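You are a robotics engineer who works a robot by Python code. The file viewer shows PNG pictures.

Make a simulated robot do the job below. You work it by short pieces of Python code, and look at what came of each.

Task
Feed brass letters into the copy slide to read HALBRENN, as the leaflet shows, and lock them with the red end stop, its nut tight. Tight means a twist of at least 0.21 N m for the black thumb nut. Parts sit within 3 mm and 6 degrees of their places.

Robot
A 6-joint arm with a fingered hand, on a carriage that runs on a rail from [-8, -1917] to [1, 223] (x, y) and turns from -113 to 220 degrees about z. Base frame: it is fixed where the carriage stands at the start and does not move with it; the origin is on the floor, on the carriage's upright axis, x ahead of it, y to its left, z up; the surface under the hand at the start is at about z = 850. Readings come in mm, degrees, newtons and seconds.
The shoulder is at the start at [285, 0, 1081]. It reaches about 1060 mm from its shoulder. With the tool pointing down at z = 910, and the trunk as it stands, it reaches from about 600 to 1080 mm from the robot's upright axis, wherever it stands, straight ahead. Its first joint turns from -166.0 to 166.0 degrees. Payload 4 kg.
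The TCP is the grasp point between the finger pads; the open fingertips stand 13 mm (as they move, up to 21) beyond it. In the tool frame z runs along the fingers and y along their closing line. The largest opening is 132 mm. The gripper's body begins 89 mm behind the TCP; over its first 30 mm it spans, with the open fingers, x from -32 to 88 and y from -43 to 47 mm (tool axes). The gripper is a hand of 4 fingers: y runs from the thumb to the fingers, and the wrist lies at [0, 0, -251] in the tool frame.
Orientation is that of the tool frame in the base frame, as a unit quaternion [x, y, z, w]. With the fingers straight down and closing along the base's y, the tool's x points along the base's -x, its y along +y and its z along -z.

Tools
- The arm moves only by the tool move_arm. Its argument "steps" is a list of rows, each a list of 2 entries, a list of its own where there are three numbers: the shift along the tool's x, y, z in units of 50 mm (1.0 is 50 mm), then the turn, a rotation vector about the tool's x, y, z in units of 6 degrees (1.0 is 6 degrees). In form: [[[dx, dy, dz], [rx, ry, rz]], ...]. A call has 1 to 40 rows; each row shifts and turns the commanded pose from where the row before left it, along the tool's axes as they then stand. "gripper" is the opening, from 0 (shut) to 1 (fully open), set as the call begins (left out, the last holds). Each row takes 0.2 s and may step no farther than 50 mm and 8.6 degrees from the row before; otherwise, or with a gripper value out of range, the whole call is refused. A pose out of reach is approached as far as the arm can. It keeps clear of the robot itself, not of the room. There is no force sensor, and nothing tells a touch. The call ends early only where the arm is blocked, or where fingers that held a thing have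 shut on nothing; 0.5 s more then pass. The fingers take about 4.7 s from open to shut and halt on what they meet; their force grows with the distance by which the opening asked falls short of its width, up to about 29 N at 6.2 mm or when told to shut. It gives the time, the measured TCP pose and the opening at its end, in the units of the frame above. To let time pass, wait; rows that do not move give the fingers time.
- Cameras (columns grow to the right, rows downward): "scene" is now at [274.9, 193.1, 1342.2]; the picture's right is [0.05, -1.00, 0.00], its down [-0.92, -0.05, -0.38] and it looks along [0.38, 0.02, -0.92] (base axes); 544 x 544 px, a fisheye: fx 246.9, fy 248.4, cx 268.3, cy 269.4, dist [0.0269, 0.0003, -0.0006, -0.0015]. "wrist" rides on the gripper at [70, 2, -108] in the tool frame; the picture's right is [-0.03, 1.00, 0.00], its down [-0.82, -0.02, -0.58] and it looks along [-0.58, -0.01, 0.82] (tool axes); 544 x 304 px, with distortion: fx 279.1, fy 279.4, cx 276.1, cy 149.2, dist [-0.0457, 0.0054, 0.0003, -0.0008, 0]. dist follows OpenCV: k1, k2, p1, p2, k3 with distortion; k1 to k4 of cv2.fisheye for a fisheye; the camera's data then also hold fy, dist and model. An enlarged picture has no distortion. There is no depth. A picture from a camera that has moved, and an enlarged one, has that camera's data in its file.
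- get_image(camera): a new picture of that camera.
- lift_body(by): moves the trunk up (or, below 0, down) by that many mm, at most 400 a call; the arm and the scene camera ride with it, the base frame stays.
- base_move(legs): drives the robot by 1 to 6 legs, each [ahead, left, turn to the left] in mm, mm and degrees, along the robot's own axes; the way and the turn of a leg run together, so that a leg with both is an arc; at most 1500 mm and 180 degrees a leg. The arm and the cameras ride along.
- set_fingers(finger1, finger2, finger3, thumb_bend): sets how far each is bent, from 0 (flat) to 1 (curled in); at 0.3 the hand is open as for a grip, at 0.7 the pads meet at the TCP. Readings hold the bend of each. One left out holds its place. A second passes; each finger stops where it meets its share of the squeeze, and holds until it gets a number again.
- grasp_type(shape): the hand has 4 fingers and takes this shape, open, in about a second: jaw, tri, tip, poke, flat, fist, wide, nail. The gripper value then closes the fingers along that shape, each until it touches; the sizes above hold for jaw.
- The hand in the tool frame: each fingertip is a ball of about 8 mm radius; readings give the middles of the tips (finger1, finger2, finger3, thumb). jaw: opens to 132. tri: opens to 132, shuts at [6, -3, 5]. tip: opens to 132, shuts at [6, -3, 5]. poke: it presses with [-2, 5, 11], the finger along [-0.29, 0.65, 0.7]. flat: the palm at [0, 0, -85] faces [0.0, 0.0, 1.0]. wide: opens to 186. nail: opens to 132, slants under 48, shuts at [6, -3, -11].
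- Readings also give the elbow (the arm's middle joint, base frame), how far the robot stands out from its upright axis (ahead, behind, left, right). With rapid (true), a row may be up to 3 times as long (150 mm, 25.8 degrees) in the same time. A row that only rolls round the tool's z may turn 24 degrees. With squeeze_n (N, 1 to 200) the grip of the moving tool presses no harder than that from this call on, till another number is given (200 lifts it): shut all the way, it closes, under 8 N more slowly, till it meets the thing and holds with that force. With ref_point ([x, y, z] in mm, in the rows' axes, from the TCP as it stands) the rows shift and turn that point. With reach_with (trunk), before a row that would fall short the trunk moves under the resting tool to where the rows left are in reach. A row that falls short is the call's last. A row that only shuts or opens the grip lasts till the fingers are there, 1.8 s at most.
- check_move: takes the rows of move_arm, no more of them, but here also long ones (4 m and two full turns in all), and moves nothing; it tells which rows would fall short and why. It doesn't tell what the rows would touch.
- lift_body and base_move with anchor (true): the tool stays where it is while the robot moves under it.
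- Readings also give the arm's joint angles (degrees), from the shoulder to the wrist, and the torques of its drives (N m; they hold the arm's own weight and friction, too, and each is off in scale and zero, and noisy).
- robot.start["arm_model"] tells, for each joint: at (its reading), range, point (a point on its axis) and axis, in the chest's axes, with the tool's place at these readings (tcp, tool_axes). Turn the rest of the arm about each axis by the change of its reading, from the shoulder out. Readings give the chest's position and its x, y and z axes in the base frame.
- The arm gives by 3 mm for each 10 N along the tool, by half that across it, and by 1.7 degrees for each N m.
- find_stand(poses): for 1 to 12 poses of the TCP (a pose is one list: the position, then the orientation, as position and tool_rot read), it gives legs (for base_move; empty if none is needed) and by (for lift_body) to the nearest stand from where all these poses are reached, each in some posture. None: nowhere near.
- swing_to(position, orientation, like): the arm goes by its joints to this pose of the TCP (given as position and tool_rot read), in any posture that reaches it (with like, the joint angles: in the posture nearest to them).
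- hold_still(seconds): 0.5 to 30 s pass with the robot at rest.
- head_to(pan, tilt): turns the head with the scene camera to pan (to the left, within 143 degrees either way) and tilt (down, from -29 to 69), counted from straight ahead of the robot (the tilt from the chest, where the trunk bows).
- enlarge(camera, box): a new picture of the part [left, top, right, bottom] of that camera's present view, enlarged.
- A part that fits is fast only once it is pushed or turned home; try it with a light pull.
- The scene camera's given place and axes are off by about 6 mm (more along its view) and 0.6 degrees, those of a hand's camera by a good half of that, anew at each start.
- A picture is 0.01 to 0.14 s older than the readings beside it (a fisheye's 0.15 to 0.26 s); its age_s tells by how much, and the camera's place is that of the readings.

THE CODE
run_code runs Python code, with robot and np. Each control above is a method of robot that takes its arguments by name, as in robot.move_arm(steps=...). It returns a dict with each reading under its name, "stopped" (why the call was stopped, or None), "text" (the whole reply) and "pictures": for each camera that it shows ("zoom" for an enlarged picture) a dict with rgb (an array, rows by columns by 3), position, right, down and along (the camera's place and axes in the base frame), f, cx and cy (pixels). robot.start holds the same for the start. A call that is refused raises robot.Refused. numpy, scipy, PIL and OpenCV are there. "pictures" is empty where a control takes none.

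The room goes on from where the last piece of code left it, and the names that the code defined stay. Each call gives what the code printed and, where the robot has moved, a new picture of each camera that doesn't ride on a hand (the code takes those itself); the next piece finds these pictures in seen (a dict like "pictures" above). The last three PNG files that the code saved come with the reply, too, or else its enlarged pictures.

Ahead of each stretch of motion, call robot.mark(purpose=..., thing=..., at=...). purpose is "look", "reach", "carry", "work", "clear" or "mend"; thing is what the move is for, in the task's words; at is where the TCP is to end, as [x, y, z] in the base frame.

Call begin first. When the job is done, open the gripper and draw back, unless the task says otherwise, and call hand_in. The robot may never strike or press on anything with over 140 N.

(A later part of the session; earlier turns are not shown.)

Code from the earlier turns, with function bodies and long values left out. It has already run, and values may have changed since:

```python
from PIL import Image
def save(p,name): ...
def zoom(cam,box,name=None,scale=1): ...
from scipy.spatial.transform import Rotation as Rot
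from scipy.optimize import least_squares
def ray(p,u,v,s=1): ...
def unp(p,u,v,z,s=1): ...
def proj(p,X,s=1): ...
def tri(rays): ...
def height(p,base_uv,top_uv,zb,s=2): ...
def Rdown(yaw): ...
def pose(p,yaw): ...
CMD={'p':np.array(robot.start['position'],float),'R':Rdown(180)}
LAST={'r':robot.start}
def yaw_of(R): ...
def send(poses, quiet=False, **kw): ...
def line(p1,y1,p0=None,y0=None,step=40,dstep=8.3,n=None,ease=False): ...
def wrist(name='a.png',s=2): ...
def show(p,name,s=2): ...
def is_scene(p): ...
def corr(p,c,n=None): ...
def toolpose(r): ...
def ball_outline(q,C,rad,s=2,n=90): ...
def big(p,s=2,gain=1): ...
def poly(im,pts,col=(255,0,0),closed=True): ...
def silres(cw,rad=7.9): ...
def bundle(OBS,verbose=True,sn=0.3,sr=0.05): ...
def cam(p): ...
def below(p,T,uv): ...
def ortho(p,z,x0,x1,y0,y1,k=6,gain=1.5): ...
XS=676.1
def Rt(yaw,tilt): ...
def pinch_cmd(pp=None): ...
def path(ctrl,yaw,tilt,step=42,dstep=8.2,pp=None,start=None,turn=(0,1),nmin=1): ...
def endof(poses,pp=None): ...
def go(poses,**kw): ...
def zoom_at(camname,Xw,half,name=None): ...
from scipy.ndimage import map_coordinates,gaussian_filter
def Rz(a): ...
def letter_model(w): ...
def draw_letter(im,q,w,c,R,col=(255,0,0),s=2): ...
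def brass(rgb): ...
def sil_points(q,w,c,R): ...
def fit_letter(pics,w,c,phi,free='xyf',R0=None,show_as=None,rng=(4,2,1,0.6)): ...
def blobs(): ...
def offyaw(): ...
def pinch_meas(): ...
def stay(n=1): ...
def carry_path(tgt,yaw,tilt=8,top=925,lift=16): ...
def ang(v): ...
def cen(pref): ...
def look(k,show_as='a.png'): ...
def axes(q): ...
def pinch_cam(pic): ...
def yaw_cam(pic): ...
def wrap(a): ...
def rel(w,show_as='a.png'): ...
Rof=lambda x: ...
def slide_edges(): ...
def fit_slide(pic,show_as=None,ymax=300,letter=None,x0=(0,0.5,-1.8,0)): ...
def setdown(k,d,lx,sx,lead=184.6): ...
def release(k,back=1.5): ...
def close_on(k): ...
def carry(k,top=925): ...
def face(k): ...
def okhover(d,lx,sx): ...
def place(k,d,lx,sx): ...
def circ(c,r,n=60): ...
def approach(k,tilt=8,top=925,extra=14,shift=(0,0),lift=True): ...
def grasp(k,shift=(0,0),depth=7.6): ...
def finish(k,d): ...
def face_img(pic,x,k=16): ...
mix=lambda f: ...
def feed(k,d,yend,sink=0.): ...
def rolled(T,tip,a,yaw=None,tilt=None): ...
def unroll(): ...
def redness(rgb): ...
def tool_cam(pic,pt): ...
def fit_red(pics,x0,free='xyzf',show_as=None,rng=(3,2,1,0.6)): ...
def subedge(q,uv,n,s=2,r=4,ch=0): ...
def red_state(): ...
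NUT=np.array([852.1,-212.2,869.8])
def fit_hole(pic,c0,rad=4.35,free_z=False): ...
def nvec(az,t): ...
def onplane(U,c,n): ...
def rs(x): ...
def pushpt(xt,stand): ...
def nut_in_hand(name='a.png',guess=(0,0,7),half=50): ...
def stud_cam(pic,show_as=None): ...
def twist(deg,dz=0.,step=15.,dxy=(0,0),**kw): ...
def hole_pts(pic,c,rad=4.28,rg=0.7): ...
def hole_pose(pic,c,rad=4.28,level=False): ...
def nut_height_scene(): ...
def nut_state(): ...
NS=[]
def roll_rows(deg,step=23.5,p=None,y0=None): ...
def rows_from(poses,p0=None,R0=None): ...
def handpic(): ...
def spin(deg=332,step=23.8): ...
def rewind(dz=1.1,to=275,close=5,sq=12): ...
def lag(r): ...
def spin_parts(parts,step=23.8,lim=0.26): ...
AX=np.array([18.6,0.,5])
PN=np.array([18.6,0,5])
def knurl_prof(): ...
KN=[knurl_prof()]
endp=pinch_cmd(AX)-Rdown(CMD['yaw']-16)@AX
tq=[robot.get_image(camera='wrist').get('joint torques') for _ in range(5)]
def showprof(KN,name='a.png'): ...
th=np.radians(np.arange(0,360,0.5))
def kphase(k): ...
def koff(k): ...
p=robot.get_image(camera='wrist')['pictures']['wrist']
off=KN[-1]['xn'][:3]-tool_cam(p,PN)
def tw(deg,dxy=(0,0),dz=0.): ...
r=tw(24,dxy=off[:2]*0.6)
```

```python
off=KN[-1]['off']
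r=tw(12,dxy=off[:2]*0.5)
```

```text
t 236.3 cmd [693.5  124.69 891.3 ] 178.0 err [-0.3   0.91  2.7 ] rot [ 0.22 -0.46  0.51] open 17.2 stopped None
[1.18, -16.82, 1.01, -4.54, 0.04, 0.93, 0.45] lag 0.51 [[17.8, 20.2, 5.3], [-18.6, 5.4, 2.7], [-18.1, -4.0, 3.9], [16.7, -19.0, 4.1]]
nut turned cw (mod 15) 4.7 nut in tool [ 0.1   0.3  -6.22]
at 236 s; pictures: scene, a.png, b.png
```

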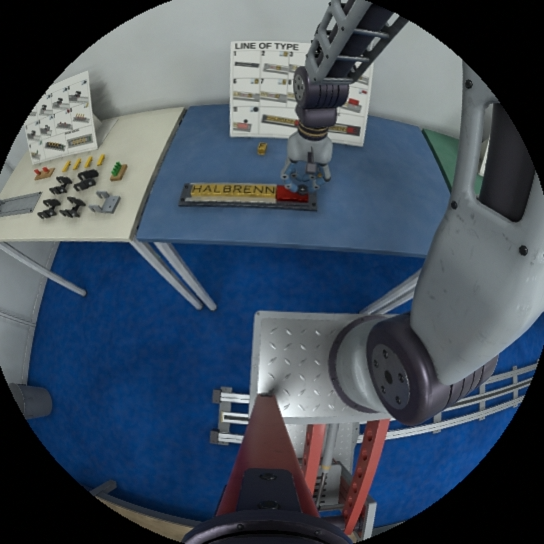

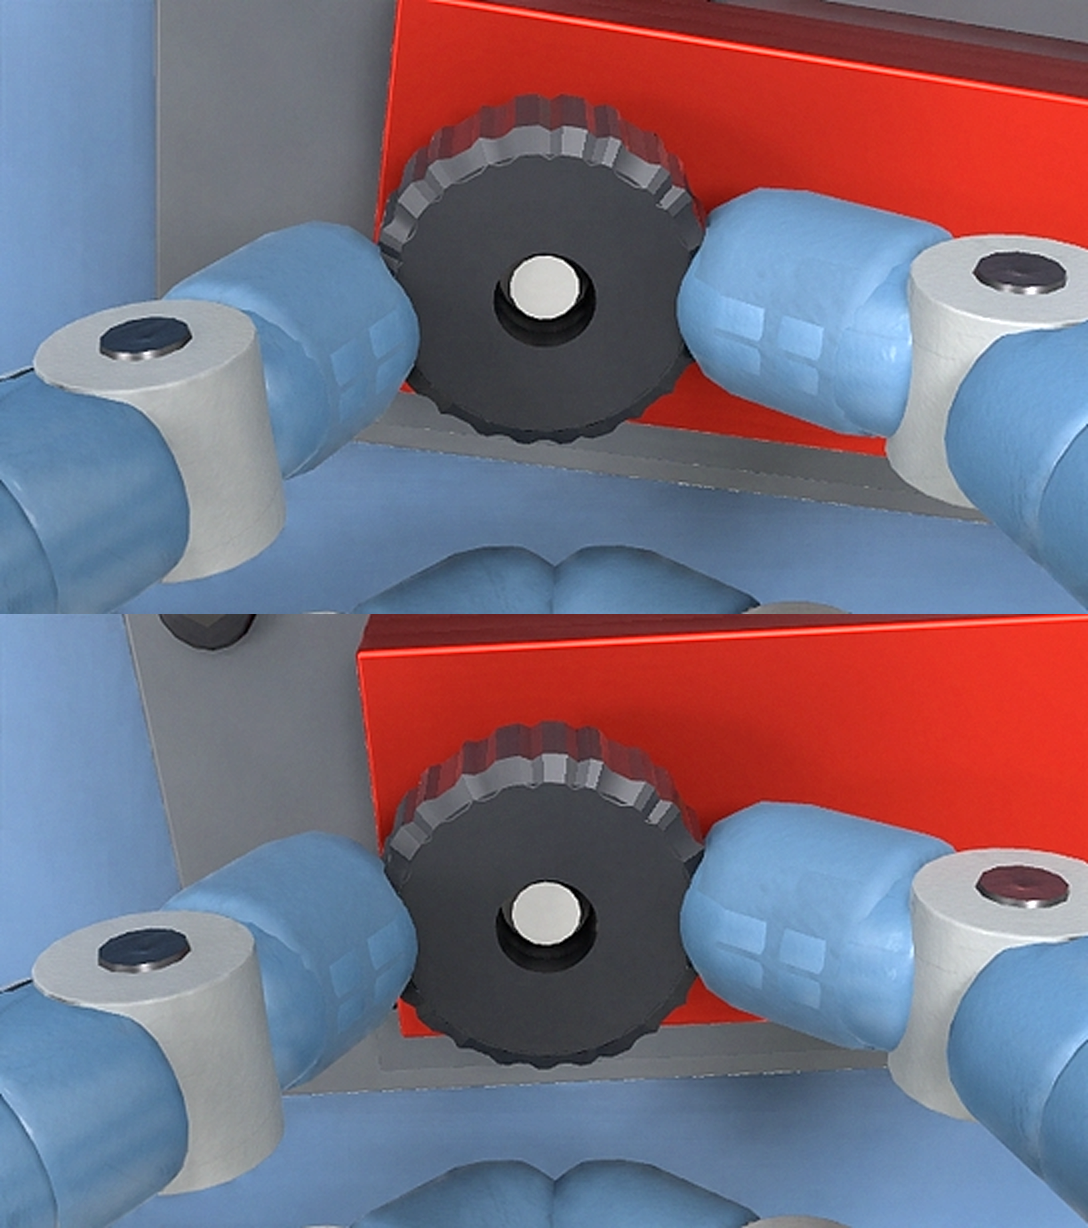

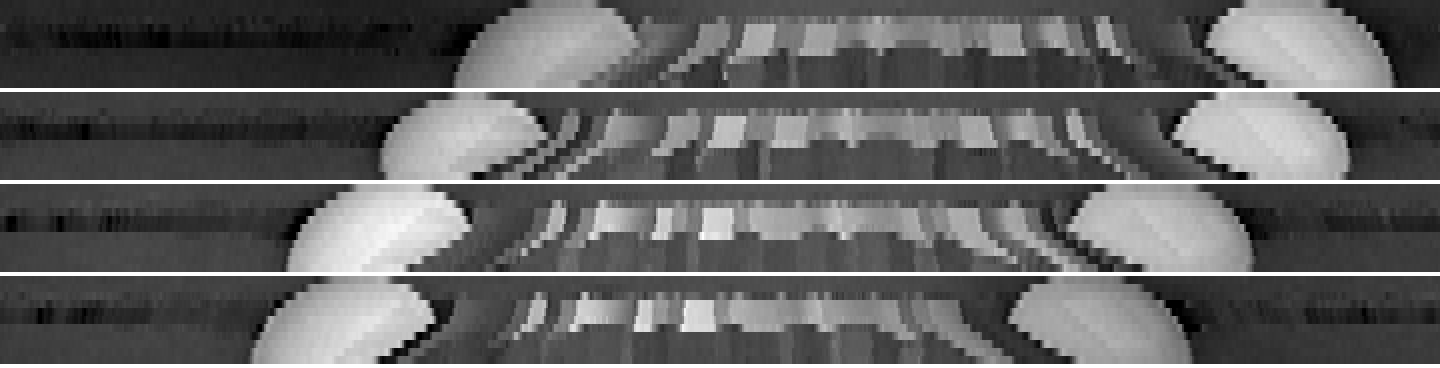

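```python
off=KN[-1]['off']
r=tw(12,dxy=Rdown(CMD['yaw'])[:2,0]*0.5+off[:2]*0.5)
```

```text
t 237.2 cmd [692.42 121.01 891.3 ] 166.0 err [-2.02  0.99  3.1 ] rot [ 0.23 -0.03  0.33] open 16.8 stopped None
[1.92, -18.35, 1.22, -8.16, -0.39, -0.9, 0.27] lag 0.33 [[17.8, 20.2, 5.3], [-18.6, 5.4, 2.7], [-18.1, -4.0, 3.9], [19.3, -18.1, 3.6]]
nut turned cw (mod 15) 4.0 nut in tool [-3.17  0.49 -6.77]
at 237 s; pictures: scene, a.png, b.png
```

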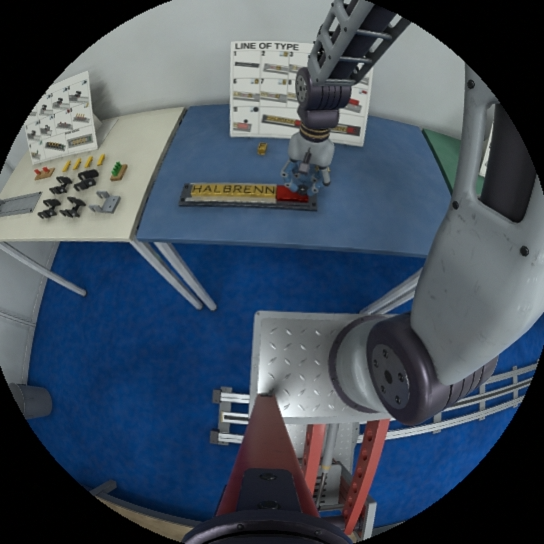

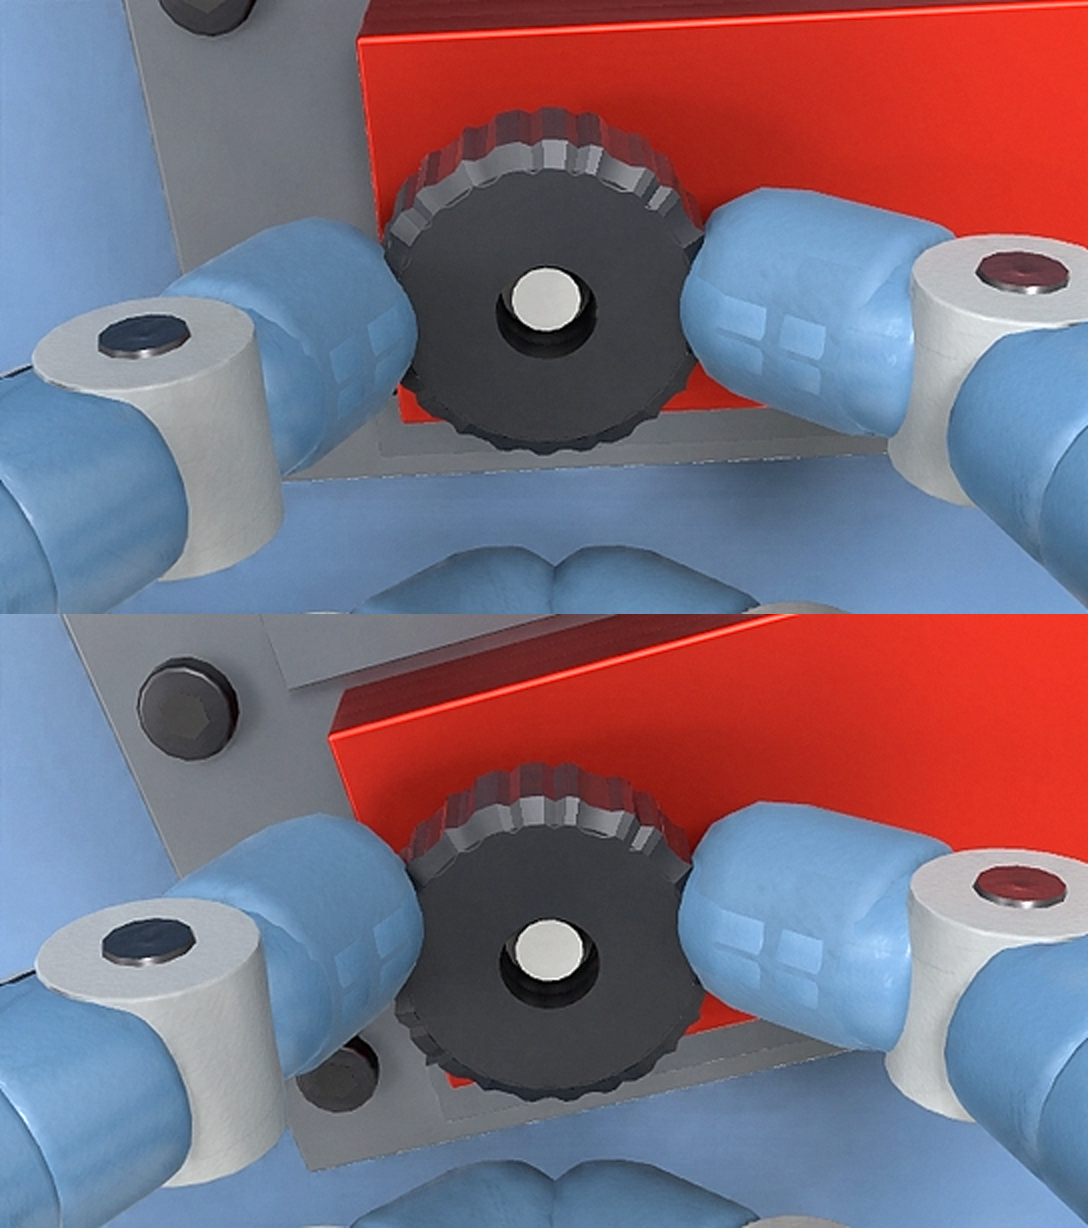

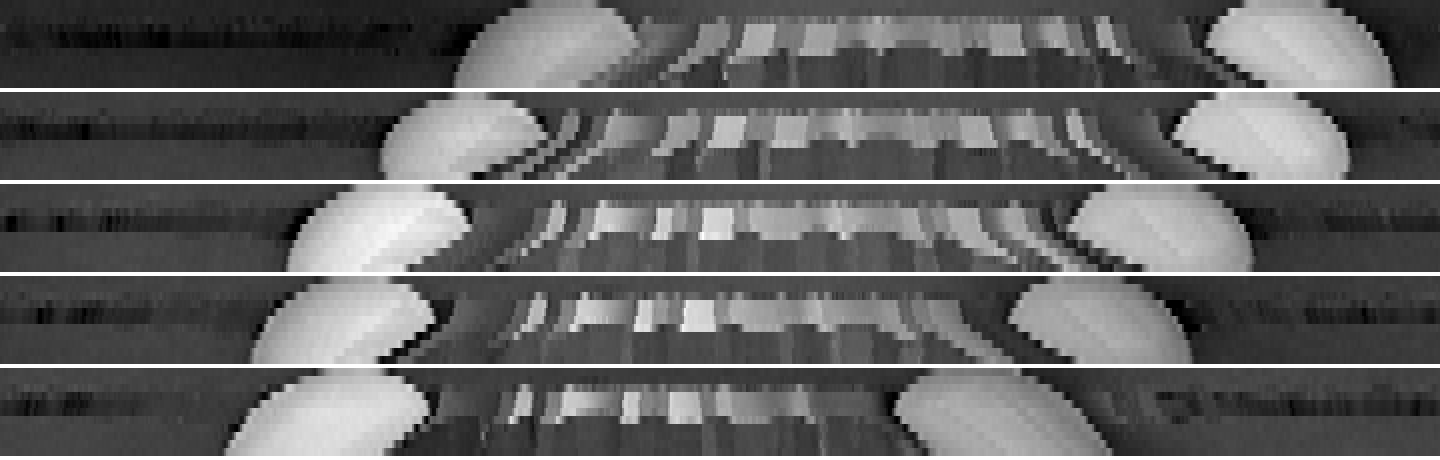

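```python
r=tw(16,dxy=(1.7,-0.2))
```

```text
t 238.1 cmd [692.18 116.01 891.3 ] 150.0 err [-1.88  1.39  1.  ] rot [-0.14 -0.08  0.45] open 16.8 stopped None
[2.85, -17.53, 1.25, -7.57, -0.51, -0.58, 0.26] lag 0.45 [[17.8, 20.2, 5.3], [-18.6, 5.4, 2.7], [-18.1, -4.0, 3.9], [19.3, -18.1, 3.6]]
nut turned cw (mod 15) 0.5 nut in tool [-1.02  0.8  -6.84]
at 238 s; pictures: scene, a.png, b.png
```

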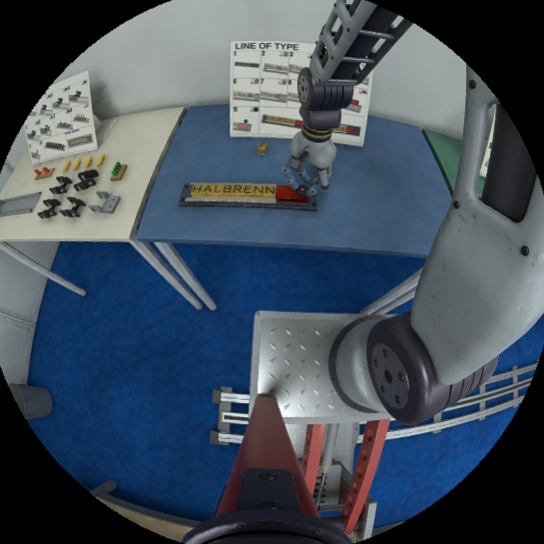

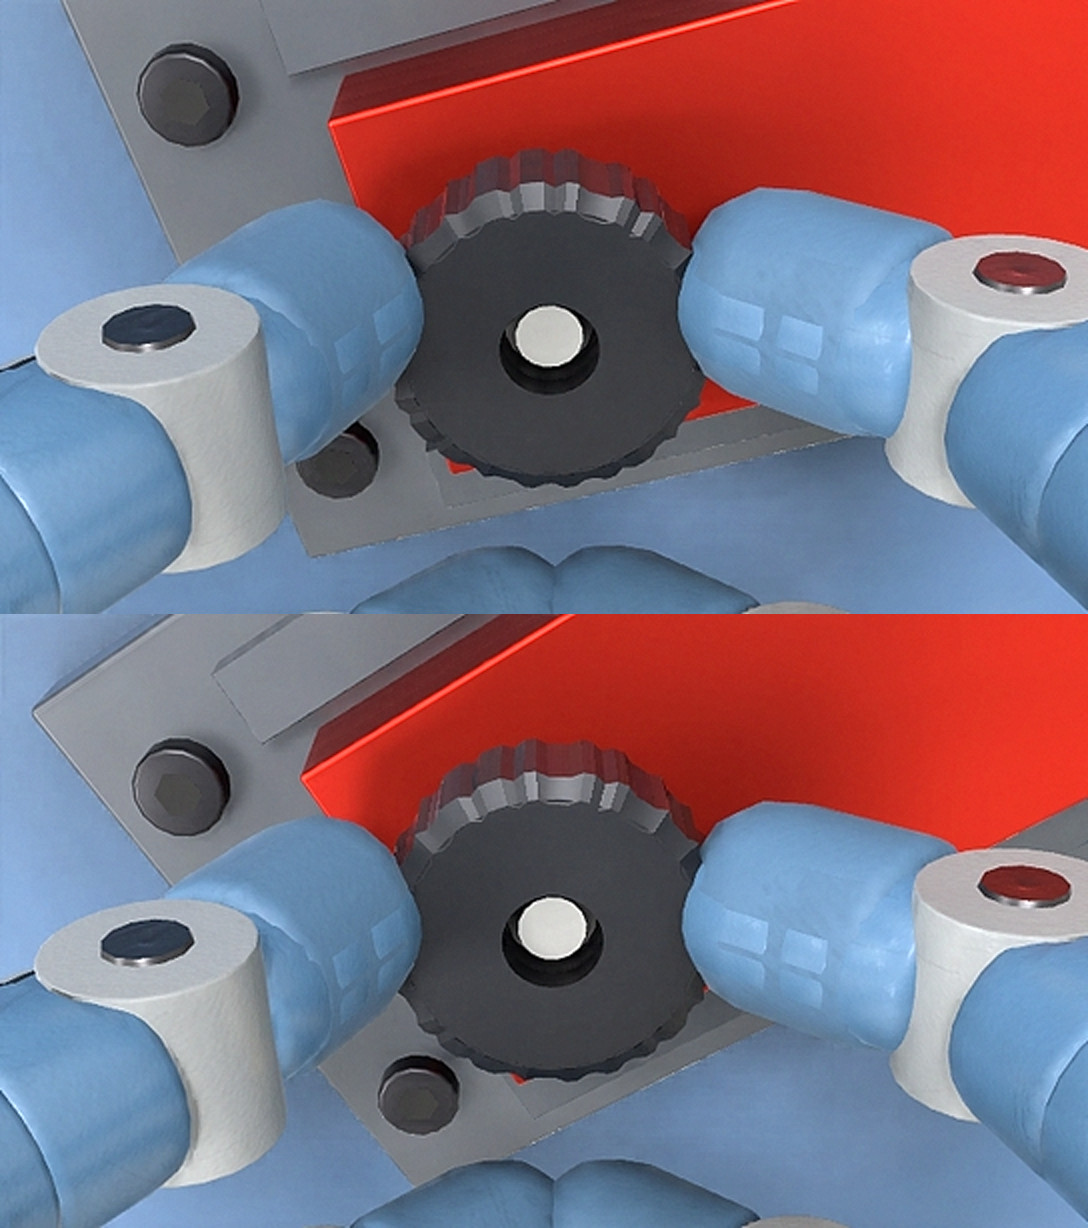

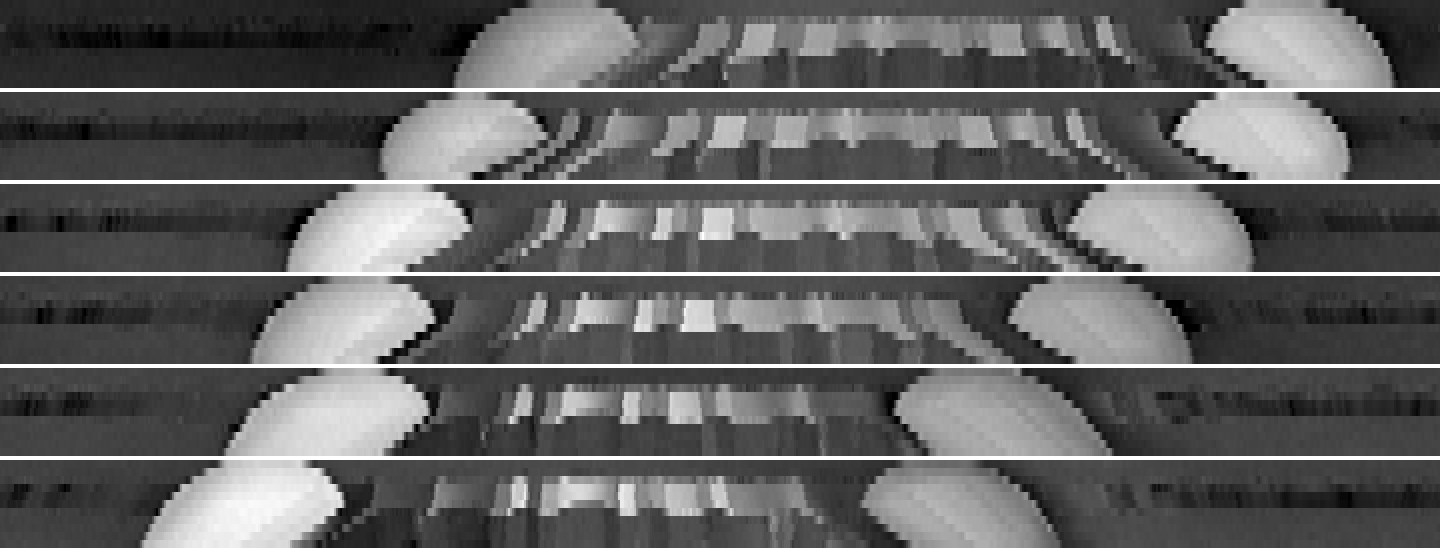

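```python
from scipy.ndimage import gaussian_filter
def toptex(pic,xn):
    q=cam(pic);G=q['rgb'].astype(float).mean(2);H=np.clip(gaussian_filter(G,0.7)-gaussian_filter(G,3),-2,2)
    rgb=q['rgb'].astype(float);bad=(rgb[...,2]-rgb[...,0]>15);bad=gaussian_filter(bad.astype(float),4)>0.02;H[bad]=0
    rows=[]
    for rr in np.arange(6.2,10.6,0.15):
        P=np.c_[xn[0]+rr*np.cos(th),xn[1]+rr*np.sin(th),np.full(len(th),xn[2])]
        rows.append(map_coordinates(H,proj(q,P).T[::-1],order=1))
    A=np.array(rows);return A-gaussian_filter(A,(0,15),mode='wrap')
T=[toptex(k['pic'],k['xn']) for k in KN]
def xc(A,B):
    c=np.fft.ifft(np.fft.fft(A,axis=1)*np.conj(np.fft.fft(B,axis=1)),axis=1).real.sum(0)/np.sqrt((A**2).sum()*(B**2).sum());return c
for i in range(len(T)-1):
    c=xc(T[i],T[i+1]);j=np.argsort(-c)[:5];print(i,KN[i]['yaw']-KN[i+1]['yaw'],j*0.5,c[j].round(3),c.std().round(3))
Image.fromarray(np.clip(128+np.vstack(T)*80,0,255).astype(np.uint8)).resize((1440,len(T)*60)).save('a.png')
print(robot.start['arm_model'])
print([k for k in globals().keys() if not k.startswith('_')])
```

```text
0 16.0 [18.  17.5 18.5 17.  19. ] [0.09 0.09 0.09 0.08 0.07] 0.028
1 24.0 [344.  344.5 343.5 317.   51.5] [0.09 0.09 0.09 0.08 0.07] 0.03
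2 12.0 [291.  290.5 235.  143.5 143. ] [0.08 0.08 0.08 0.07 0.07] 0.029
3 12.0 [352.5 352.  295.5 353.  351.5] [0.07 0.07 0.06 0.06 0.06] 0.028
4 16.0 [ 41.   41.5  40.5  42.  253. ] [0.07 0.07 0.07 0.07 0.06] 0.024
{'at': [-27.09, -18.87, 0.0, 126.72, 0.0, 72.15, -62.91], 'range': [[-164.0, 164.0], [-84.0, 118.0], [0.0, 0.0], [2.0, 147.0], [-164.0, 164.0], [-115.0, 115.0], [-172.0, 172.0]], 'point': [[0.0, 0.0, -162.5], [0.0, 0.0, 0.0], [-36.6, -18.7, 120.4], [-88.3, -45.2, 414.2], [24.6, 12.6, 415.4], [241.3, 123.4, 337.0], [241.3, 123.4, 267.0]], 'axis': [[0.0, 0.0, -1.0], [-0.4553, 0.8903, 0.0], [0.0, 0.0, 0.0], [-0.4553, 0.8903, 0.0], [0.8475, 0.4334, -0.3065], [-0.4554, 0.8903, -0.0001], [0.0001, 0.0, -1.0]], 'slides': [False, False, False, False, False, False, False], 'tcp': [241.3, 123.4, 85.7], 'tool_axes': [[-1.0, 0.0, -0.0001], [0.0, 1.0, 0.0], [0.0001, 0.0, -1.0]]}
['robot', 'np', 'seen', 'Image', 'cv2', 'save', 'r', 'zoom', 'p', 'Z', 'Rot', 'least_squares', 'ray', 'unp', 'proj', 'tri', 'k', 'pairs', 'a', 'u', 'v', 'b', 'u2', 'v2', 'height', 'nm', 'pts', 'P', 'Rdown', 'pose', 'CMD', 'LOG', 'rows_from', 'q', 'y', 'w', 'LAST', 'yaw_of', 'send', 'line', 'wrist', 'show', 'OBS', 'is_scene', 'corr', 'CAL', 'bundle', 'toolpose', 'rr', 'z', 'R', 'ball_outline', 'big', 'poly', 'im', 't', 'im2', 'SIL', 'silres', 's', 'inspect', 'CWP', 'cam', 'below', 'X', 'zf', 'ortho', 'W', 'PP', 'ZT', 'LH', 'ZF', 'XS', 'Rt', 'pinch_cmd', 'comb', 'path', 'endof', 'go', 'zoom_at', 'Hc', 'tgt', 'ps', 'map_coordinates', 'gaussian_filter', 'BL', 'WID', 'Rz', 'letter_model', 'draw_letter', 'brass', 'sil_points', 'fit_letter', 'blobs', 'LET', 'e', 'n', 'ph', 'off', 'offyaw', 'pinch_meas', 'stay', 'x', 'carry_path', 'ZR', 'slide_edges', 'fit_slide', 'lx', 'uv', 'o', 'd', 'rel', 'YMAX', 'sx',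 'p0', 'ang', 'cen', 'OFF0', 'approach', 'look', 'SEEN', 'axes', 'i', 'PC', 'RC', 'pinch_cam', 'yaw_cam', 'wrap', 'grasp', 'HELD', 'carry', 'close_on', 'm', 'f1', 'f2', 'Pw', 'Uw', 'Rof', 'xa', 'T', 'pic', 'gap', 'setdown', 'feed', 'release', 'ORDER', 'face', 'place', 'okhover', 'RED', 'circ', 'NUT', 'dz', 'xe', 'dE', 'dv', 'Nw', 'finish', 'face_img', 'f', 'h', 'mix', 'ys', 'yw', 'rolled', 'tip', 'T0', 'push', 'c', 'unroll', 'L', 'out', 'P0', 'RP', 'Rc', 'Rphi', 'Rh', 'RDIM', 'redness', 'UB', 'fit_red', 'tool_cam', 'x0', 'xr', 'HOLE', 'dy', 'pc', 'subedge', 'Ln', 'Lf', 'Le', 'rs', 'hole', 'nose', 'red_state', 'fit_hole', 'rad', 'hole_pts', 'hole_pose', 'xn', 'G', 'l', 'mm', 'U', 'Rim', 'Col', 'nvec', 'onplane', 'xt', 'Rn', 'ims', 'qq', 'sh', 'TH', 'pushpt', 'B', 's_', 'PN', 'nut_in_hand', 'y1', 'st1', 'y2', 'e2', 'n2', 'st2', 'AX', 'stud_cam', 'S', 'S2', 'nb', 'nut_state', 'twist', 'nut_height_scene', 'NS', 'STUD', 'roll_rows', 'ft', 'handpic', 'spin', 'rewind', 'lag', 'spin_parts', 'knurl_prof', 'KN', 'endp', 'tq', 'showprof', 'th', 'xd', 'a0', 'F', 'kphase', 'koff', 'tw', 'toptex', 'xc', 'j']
at 238 s; pictures: a.png
```

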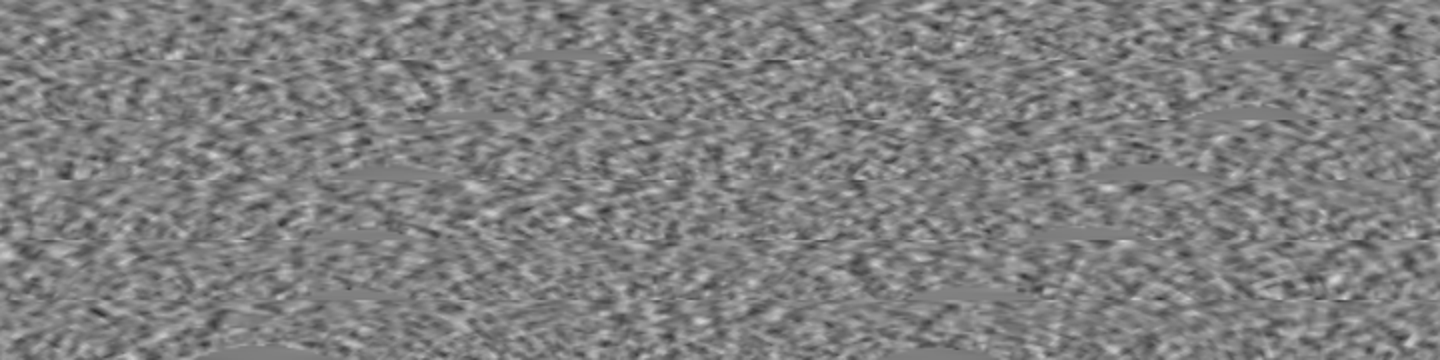

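```python
AM=robot.start['arm_model']
def fk(qd):
    P=[np.array(p,float) for p in AM['point']];A=[np.array(a,float) for a in AM['axis']];tcp=np.array(AM['tcp'],float);Rm=np.array(AM['tool_axes'],float).T
    for i in range(7):
        if np.linalg.norm(A[i])<.5: continue
        Ri=Rot.from_rotvec(A[i]/np.linalg.norm(A[i])*np.radians(qd[i]-AM['at'][i])).as_matrix()
        for j in range(i+1,7): P[j]=P[i]+Ri@(P[j]-P[i]);A[j]=Ri@A[j]
        tcp=P[i]+Ri@(tcp-P[i]);Rm=Ri@Rm
    return P,A,tcp,Rm
r=LAST['r'];ch=np.array(r['chest position']);qn=np.array(r['joint angles']);P_,A_,tcp,Rm=fk(qn);print(tcp+ch,r['position'],qn)
bias=np.array(r['position'])-tcp-ch
data=[(230,[687.8,140.4,893.4],[0.34,-18.39,1.13,-6.61,0.02,0.19,0.13]),(214,[693,137.8,893.1],[0.32,-17.66,1.09,-5.28,-0.22,0.8,0.15]),(190,[694.7,129.2,893.5],[0.49,-16.89,1.07,-3.63,-0.2,1.45,0.28]),(178,[693.2,125.6,894],[1.18,-16.82,1.01,-4.54,0.04,0.93,0.45]),(166,[690.4,122,894.4],[1.92,-18.35,1.22,-8.16,-0.39,-0.9,0.27]),(150,[690.3,117.4,892.3],[2.85,-17.53,1.25,-7.57,-0.51,-0.58,0.26])]
idle=np.array([0.22,-18.1,1.09,-5.93,-0.23,0.04,0.10]);ix=[0,1,3,4,5,6]
for yw,pos,tq in data:
    def res(x):
        qq=np.insert(x,2,0);_,_,t,R_=fk(qq);return np.r_[t+ch+bias-pos,500*Rot.from_matrix(R_@Rdown(yw).T).as_rotvec()]
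    qq=np.insert(least_squares(res,qn[ix]).x,2,0);P_,A_,t,R_=fk(qq);c=t+R_@AX
    J=np.array([np.r_[np.cross(A_[i],(c-P_[i])/1000),A_[i]] for i in ix]);d=(np.array(tq)-idle)[ix]
    sg=np.array([.15,.3,.2,.1,.1,.035]);cols=[0,1,2,5]
    w=np.linalg.lstsq(J[:,cols]/sg[:,None],d/sg,rcond=None)[0]
    print(yw,'F on nut',w[:3].round(1),'in tool',(R_.T@w[:3]).round(1),'cw twist',round(-w[3],3),'resid',(d-J[:,cols]@w).round(2))
```

```text
[688.8  117.13 894.78] [690.3, 117.4, 892.3] [-16.2  23.3   0.  127.8  -0.2  28.9 -44. ]
230 F on nut [0.  0.2 1.6] in tool [-0.1  0.1 -1.6] cw twist 0.055 resid [ 0.13  0.38 -0.31  0.19  0.14 -0.03]
214 F on nut [-2.1 -0.8  1.1] in tool [ 2.2  0.5 -1.1] cw twist 0.04 resid [-0.01  0.48 -0.38 -0.01  0.17  0.  ]
190 F on nut [-4.5 -1.8  0.4] in tool [ 4.8 -1.  -0.4] cw twist 0.188 resid [-0.05  0.45 -0.35 -0.07  0.16  0.01]
178 F on nut [-2.4 -2.  -0.6] in tool [ 2.3 -2.1  0.6] cw twist 0.405 resid [ 0.07  0.48 -0.36  0.11  0.16 -0.02]
166 F on nut [ 4.7 -2.1 -0.7] in tool [-5.1 -0.9  0.7] cw twist 0.203 resid [ 0.07  0.22 -0.16  0.11  0.07 -0.02]
150 F on nut [ 4.3 -4.4 -1.7] in tool [-5.9 -1.7  1.7] cw twist 0.224 resid [ 0.15  0.45 -0.33  0.23  0.15 -0.03]
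at 238 s; pictures: none, as the robot has not moved
```

```python
r=tw(8,dxy=(0.3,0.2))
```

```text
t 238.8 cmd [691.03 114.06 891.3 ] 142.0 err [-2.93  2.14  2.  ] rot [ 0.11 -0.04  0.3 ] open 16.7 stopped None
[3.94, -18.89, 1.24, -9.15, -1.12, -1.4, 0.24] lag 0.3 [[17.8, 20.2, 5.3], [-18.6, 5.4, 2.7], [-18.1, -4.0, 3.9], [19.3, -18.1, 3.6]]
nut turned cw (mod 15) 1.4 nut in tool [-2.63  0.51 -6.76]
at 239 s; pictures: scene, a.png, b.png
```

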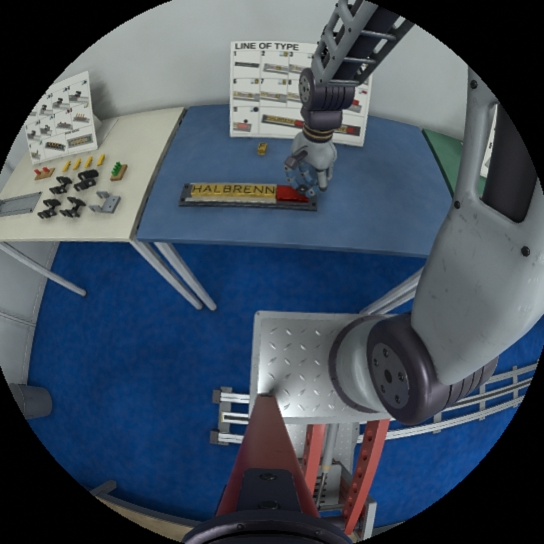

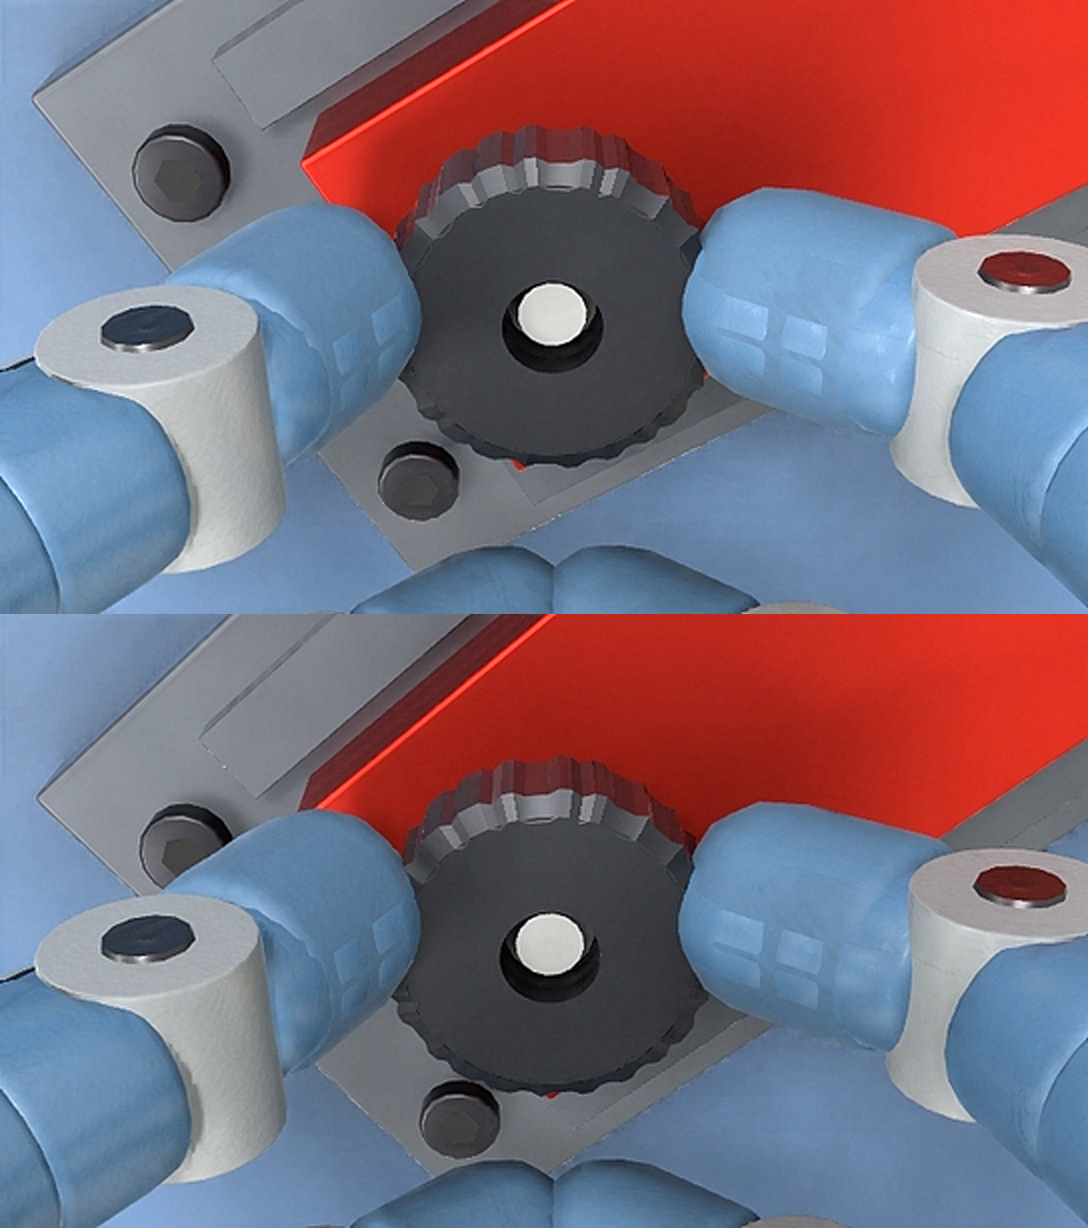

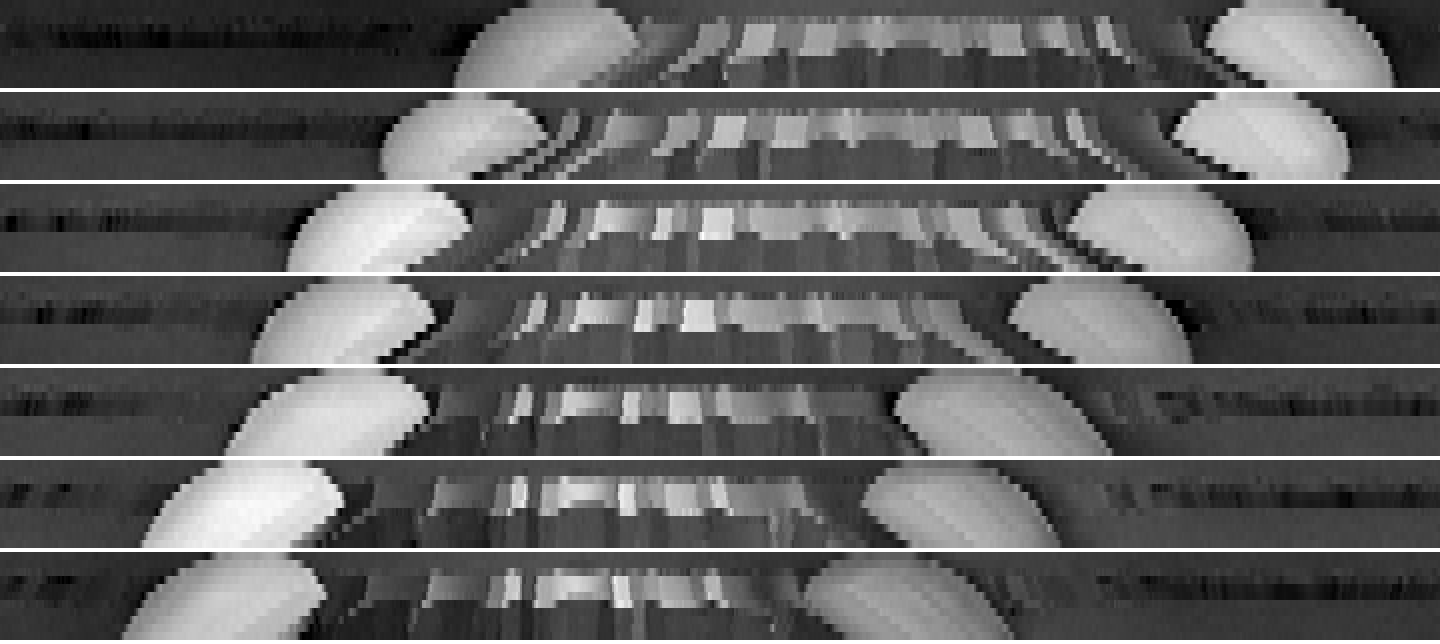

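```python
def wrench(r):
    P_,A_,t,R_=fk(np.array(r['joint angles']));c=t+R_@AX
    J=np.array([np.r_[np.cross(A_[i],(c-P_[i])/1000),A_[i]] for i in ix]);d=(np.array(r['joint torques'])-idle)[ix]
    w=np.linalg.lstsq(J[:,cols]/sg[:,None],d/sg,rcond=None)[0];print('F in tool',(R_.T@w[:3]).round(1),'cw twist',round(-w[3],3))
wrench(LAST['r'])
r=tw(22,dxy=-1.2*Rdown(CMD['yaw']-8)[:2,0]);wrench(r)
```

```text
F in tool [-10.2  -0.4   0.5] cw twist 0.152
t 239.8 cmd [686.5  108.54 891.3 ] 120.0 err [-2.6   2.66  2.9 ] rot [-0.16 -0.04  0.51] open 16.6 stopped None
[4.7, -18.84, 1.24, -8.05, -1.22, -0.68, 0.23] lag 0.51 [[17.8, 20.2, 5.3], [-18.6, 5.4, 2.7], [-18.1, -4.0, 3.9], [19.3, -18.1, 3.6]]
nut turned cw (mod 15) 1.7 nut in tool [ 0.05  0.37 -6.13]
F in tool [-10.7   0.4  -0.8] cw twist 0.141
at 240 s; pictures: scene, a.png, b.png
```

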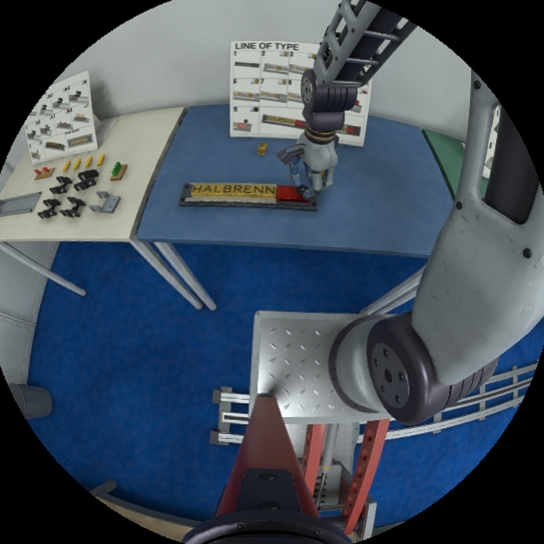

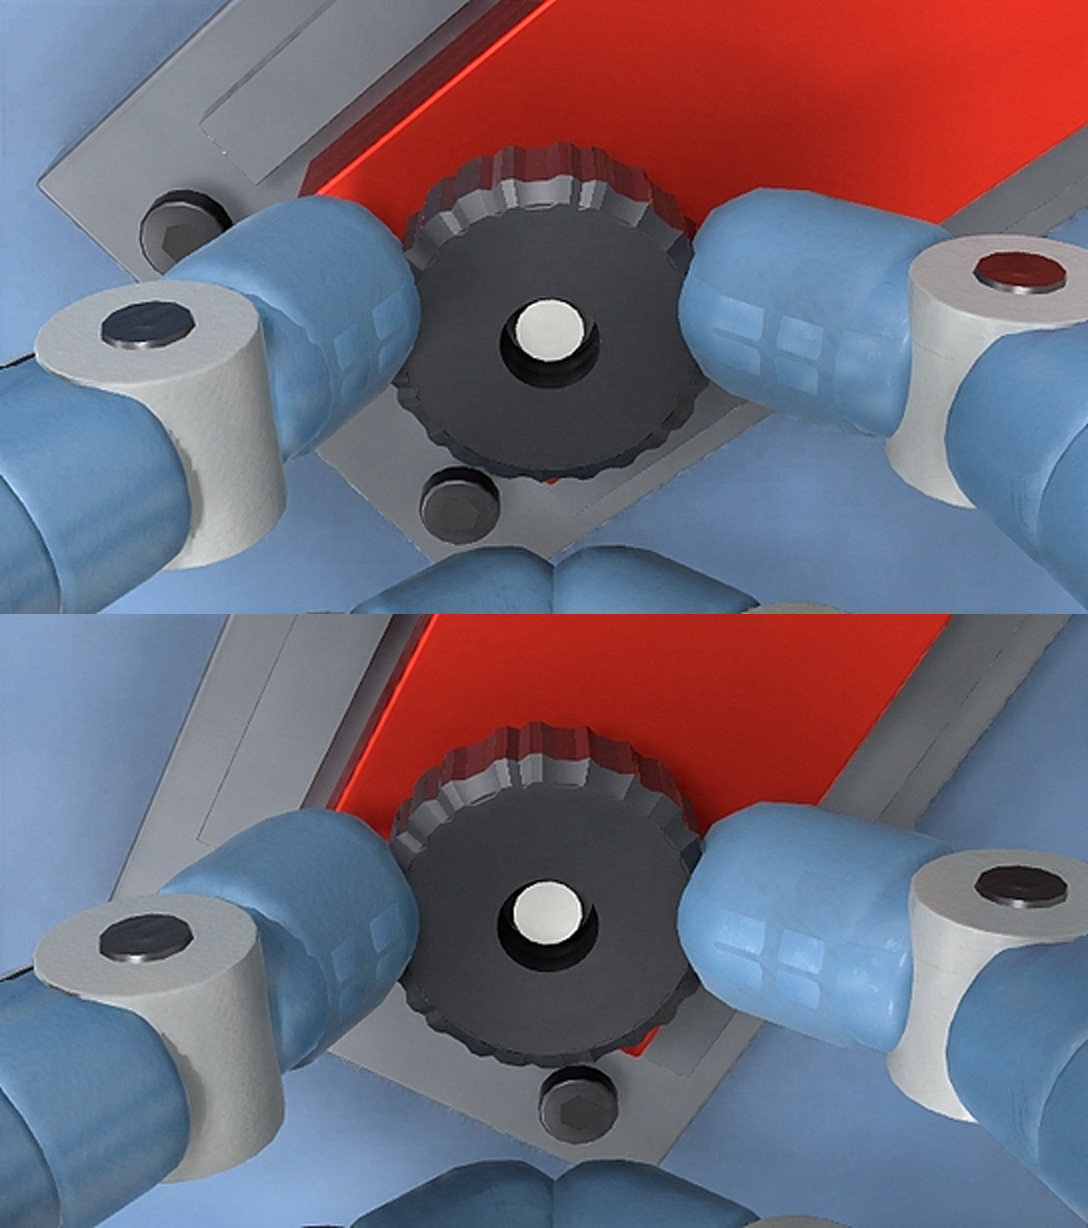

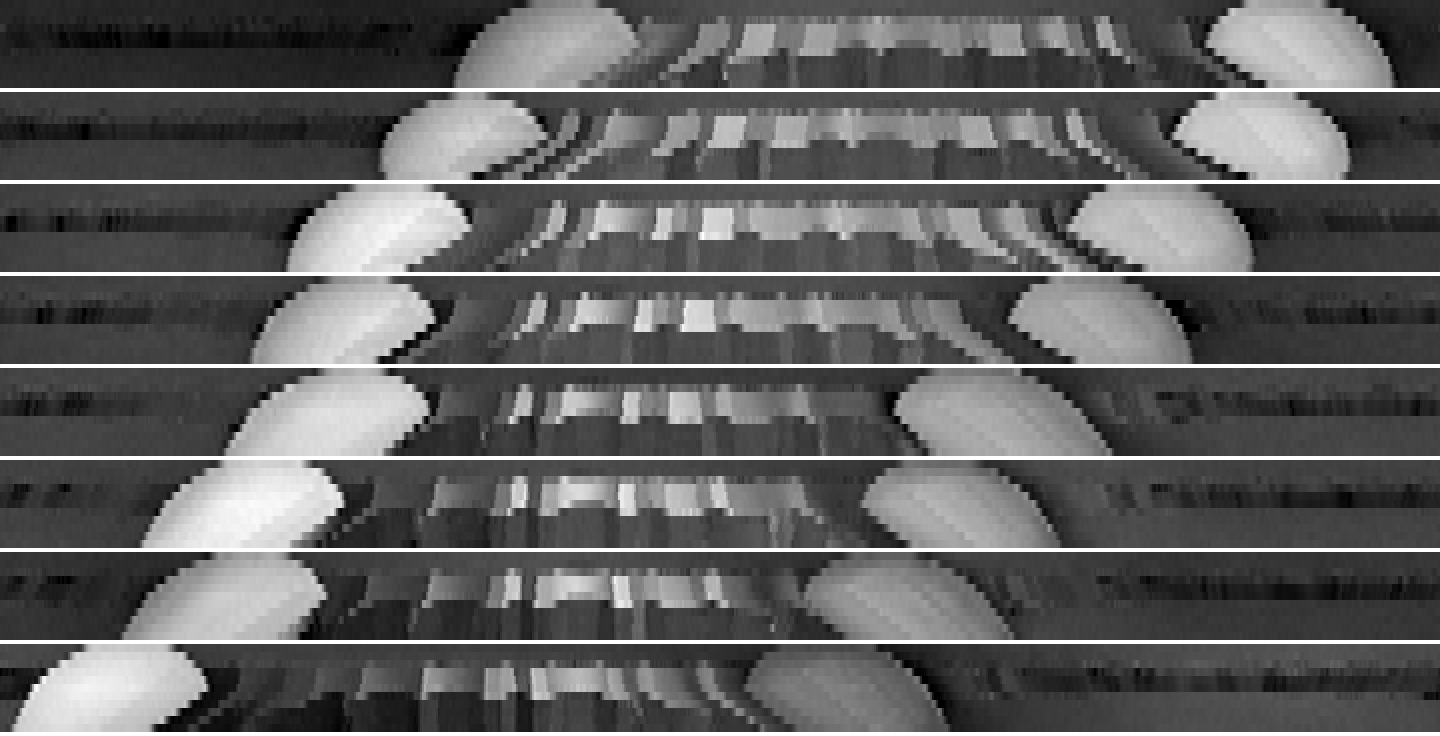

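```python
print(NUT)
p=robot.get_image(camera='wrist')['pictures']['wrist'];pc=tool_cam(p,PN);g=KN[-1]['xn'][:3]
st=[zoom_at('wrist',g,28) for _ in range(12)]
M=np.mean([s['rgb'].astype(float) for s in st],0)
Image.fromarray(np.clip((M-20)*3,0,255).astype(np.uint8)).resize((1632,int(1632*M.shape[0]/M.shape[1])),Image.LANCZOS).save('a.png')
```

```text
[ 852.1 -212.2  869.8]
at 240 s; pictures: a.png
```

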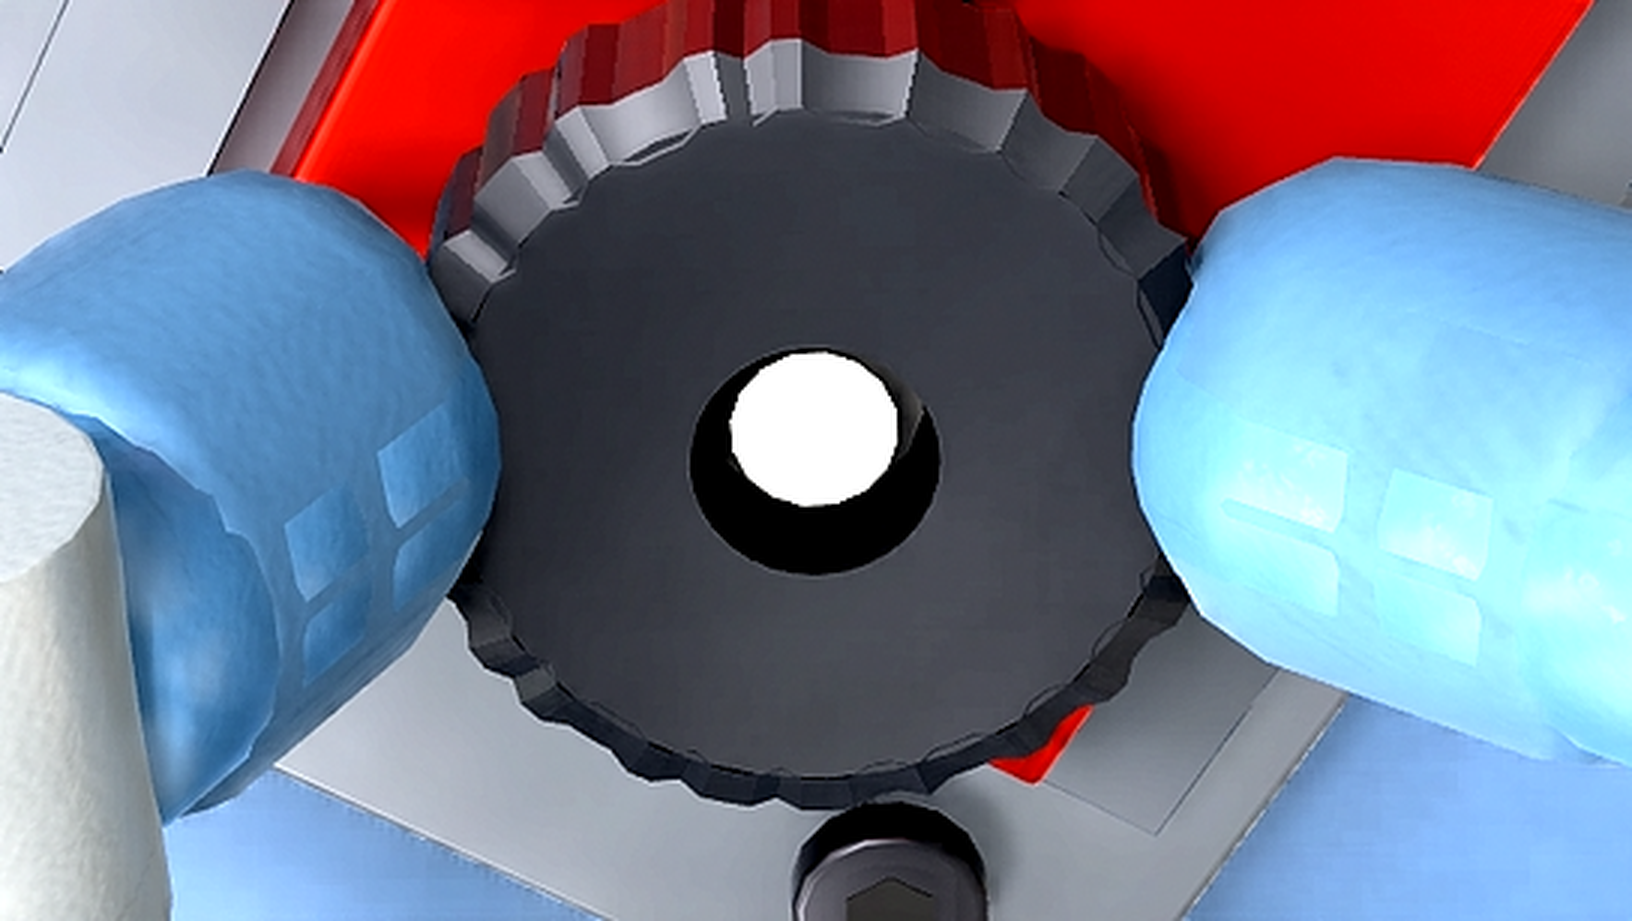

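```python
def unwrapk(pic,xn,t0=60,t1=300):
    q=cam(pic);G=q['rgb'].astype(float).mean(2);tt=np.radians(np.arange(t0,t1,0.15));rows=[]
    prof=[(rr,0) for rr in np.arange(11,12.6,0.06)]+[(12.6+s,-s) for s in np.arange(0,1.4,0.04)]+[(14,-1.4-s) for s in np.arange(0,11,0.2)]
    for rr,dz in prof:
        P=np.c_[xn[0]+rr*np.cos(tt),xn[1]+rr*np.sin(tt),np.full(len(tt),xn[2]+dz)]
        rows.append(map_coordinates(G,proj(q,P).T[::-1],order=3))
    return np.array(rows)
U_=[unwrapk(k['pic'],k['xn']) for k in KN]
Image.fromarray(np.clip((np.vstack(U_)-35)*2.6,0,255).astype(np.uint8)).save('a.png')
def stud_depth(pic,xn):
    q=cam(pic);G=q['rgb'].astype(float).mean(2);u0=proj(q,xn[:3]-[0,0,3.3]);yy,xx=np.mgrid[:G.shape[0],:G.shape[1]]
    m=(np.hypot(xx-u0[0],yy-u0[1])<23);top=np.median(G[np.hypot(xx-u0[0],yy-u0[1])<8]);w=np.clip((G-90)/(top*0.9-90),0,1)*m
    u=((w*xx).sum()/w.sum(),(w*yy).sum()/w.sum());o,d=ray(q,*u);s=((xn[:2]-o[:2])@d[:2])/(d[:2]@d[:2]);P=o+s*d
    return (P-xn[:3])
for k in KN: print(k['yaw'],stud_depth(k['pic'],k['xn']).round(3))
print()
for n_ in NS: print(round(n_[0],1),stud_depth(n_[1],n_[2]).round(3),n_[5])
```

```text
230.0 [ 0.   -0.   -2.71]
214.0 [ 0.   -0.01 -2.72]
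190.0 [-0.    0.   -2.71]
178.0 [-0.   -0.03 -2.79]
166.0 [-0.   -0.   -2.75]
150.0 [ 0.01  0.02 -2.76]
142.0 [ 0.02  0.03 -2.84]
120.0 [ 0.04  0.02 -2.86]

0.0 [ 0.    0.11 -2.15] 897.1000000000016
275.0 [-0.04 -0.   -3.14] 896.9000000000016
230.0 [-0.    0.   -2.86] 892.8000000000006
230.0 [-0.01  0.   -2.86] 892.8000000000006
230.0 [ 0.   -0.   -2.74] 892.8000000000006
at 240 s; pictures: a.png
```

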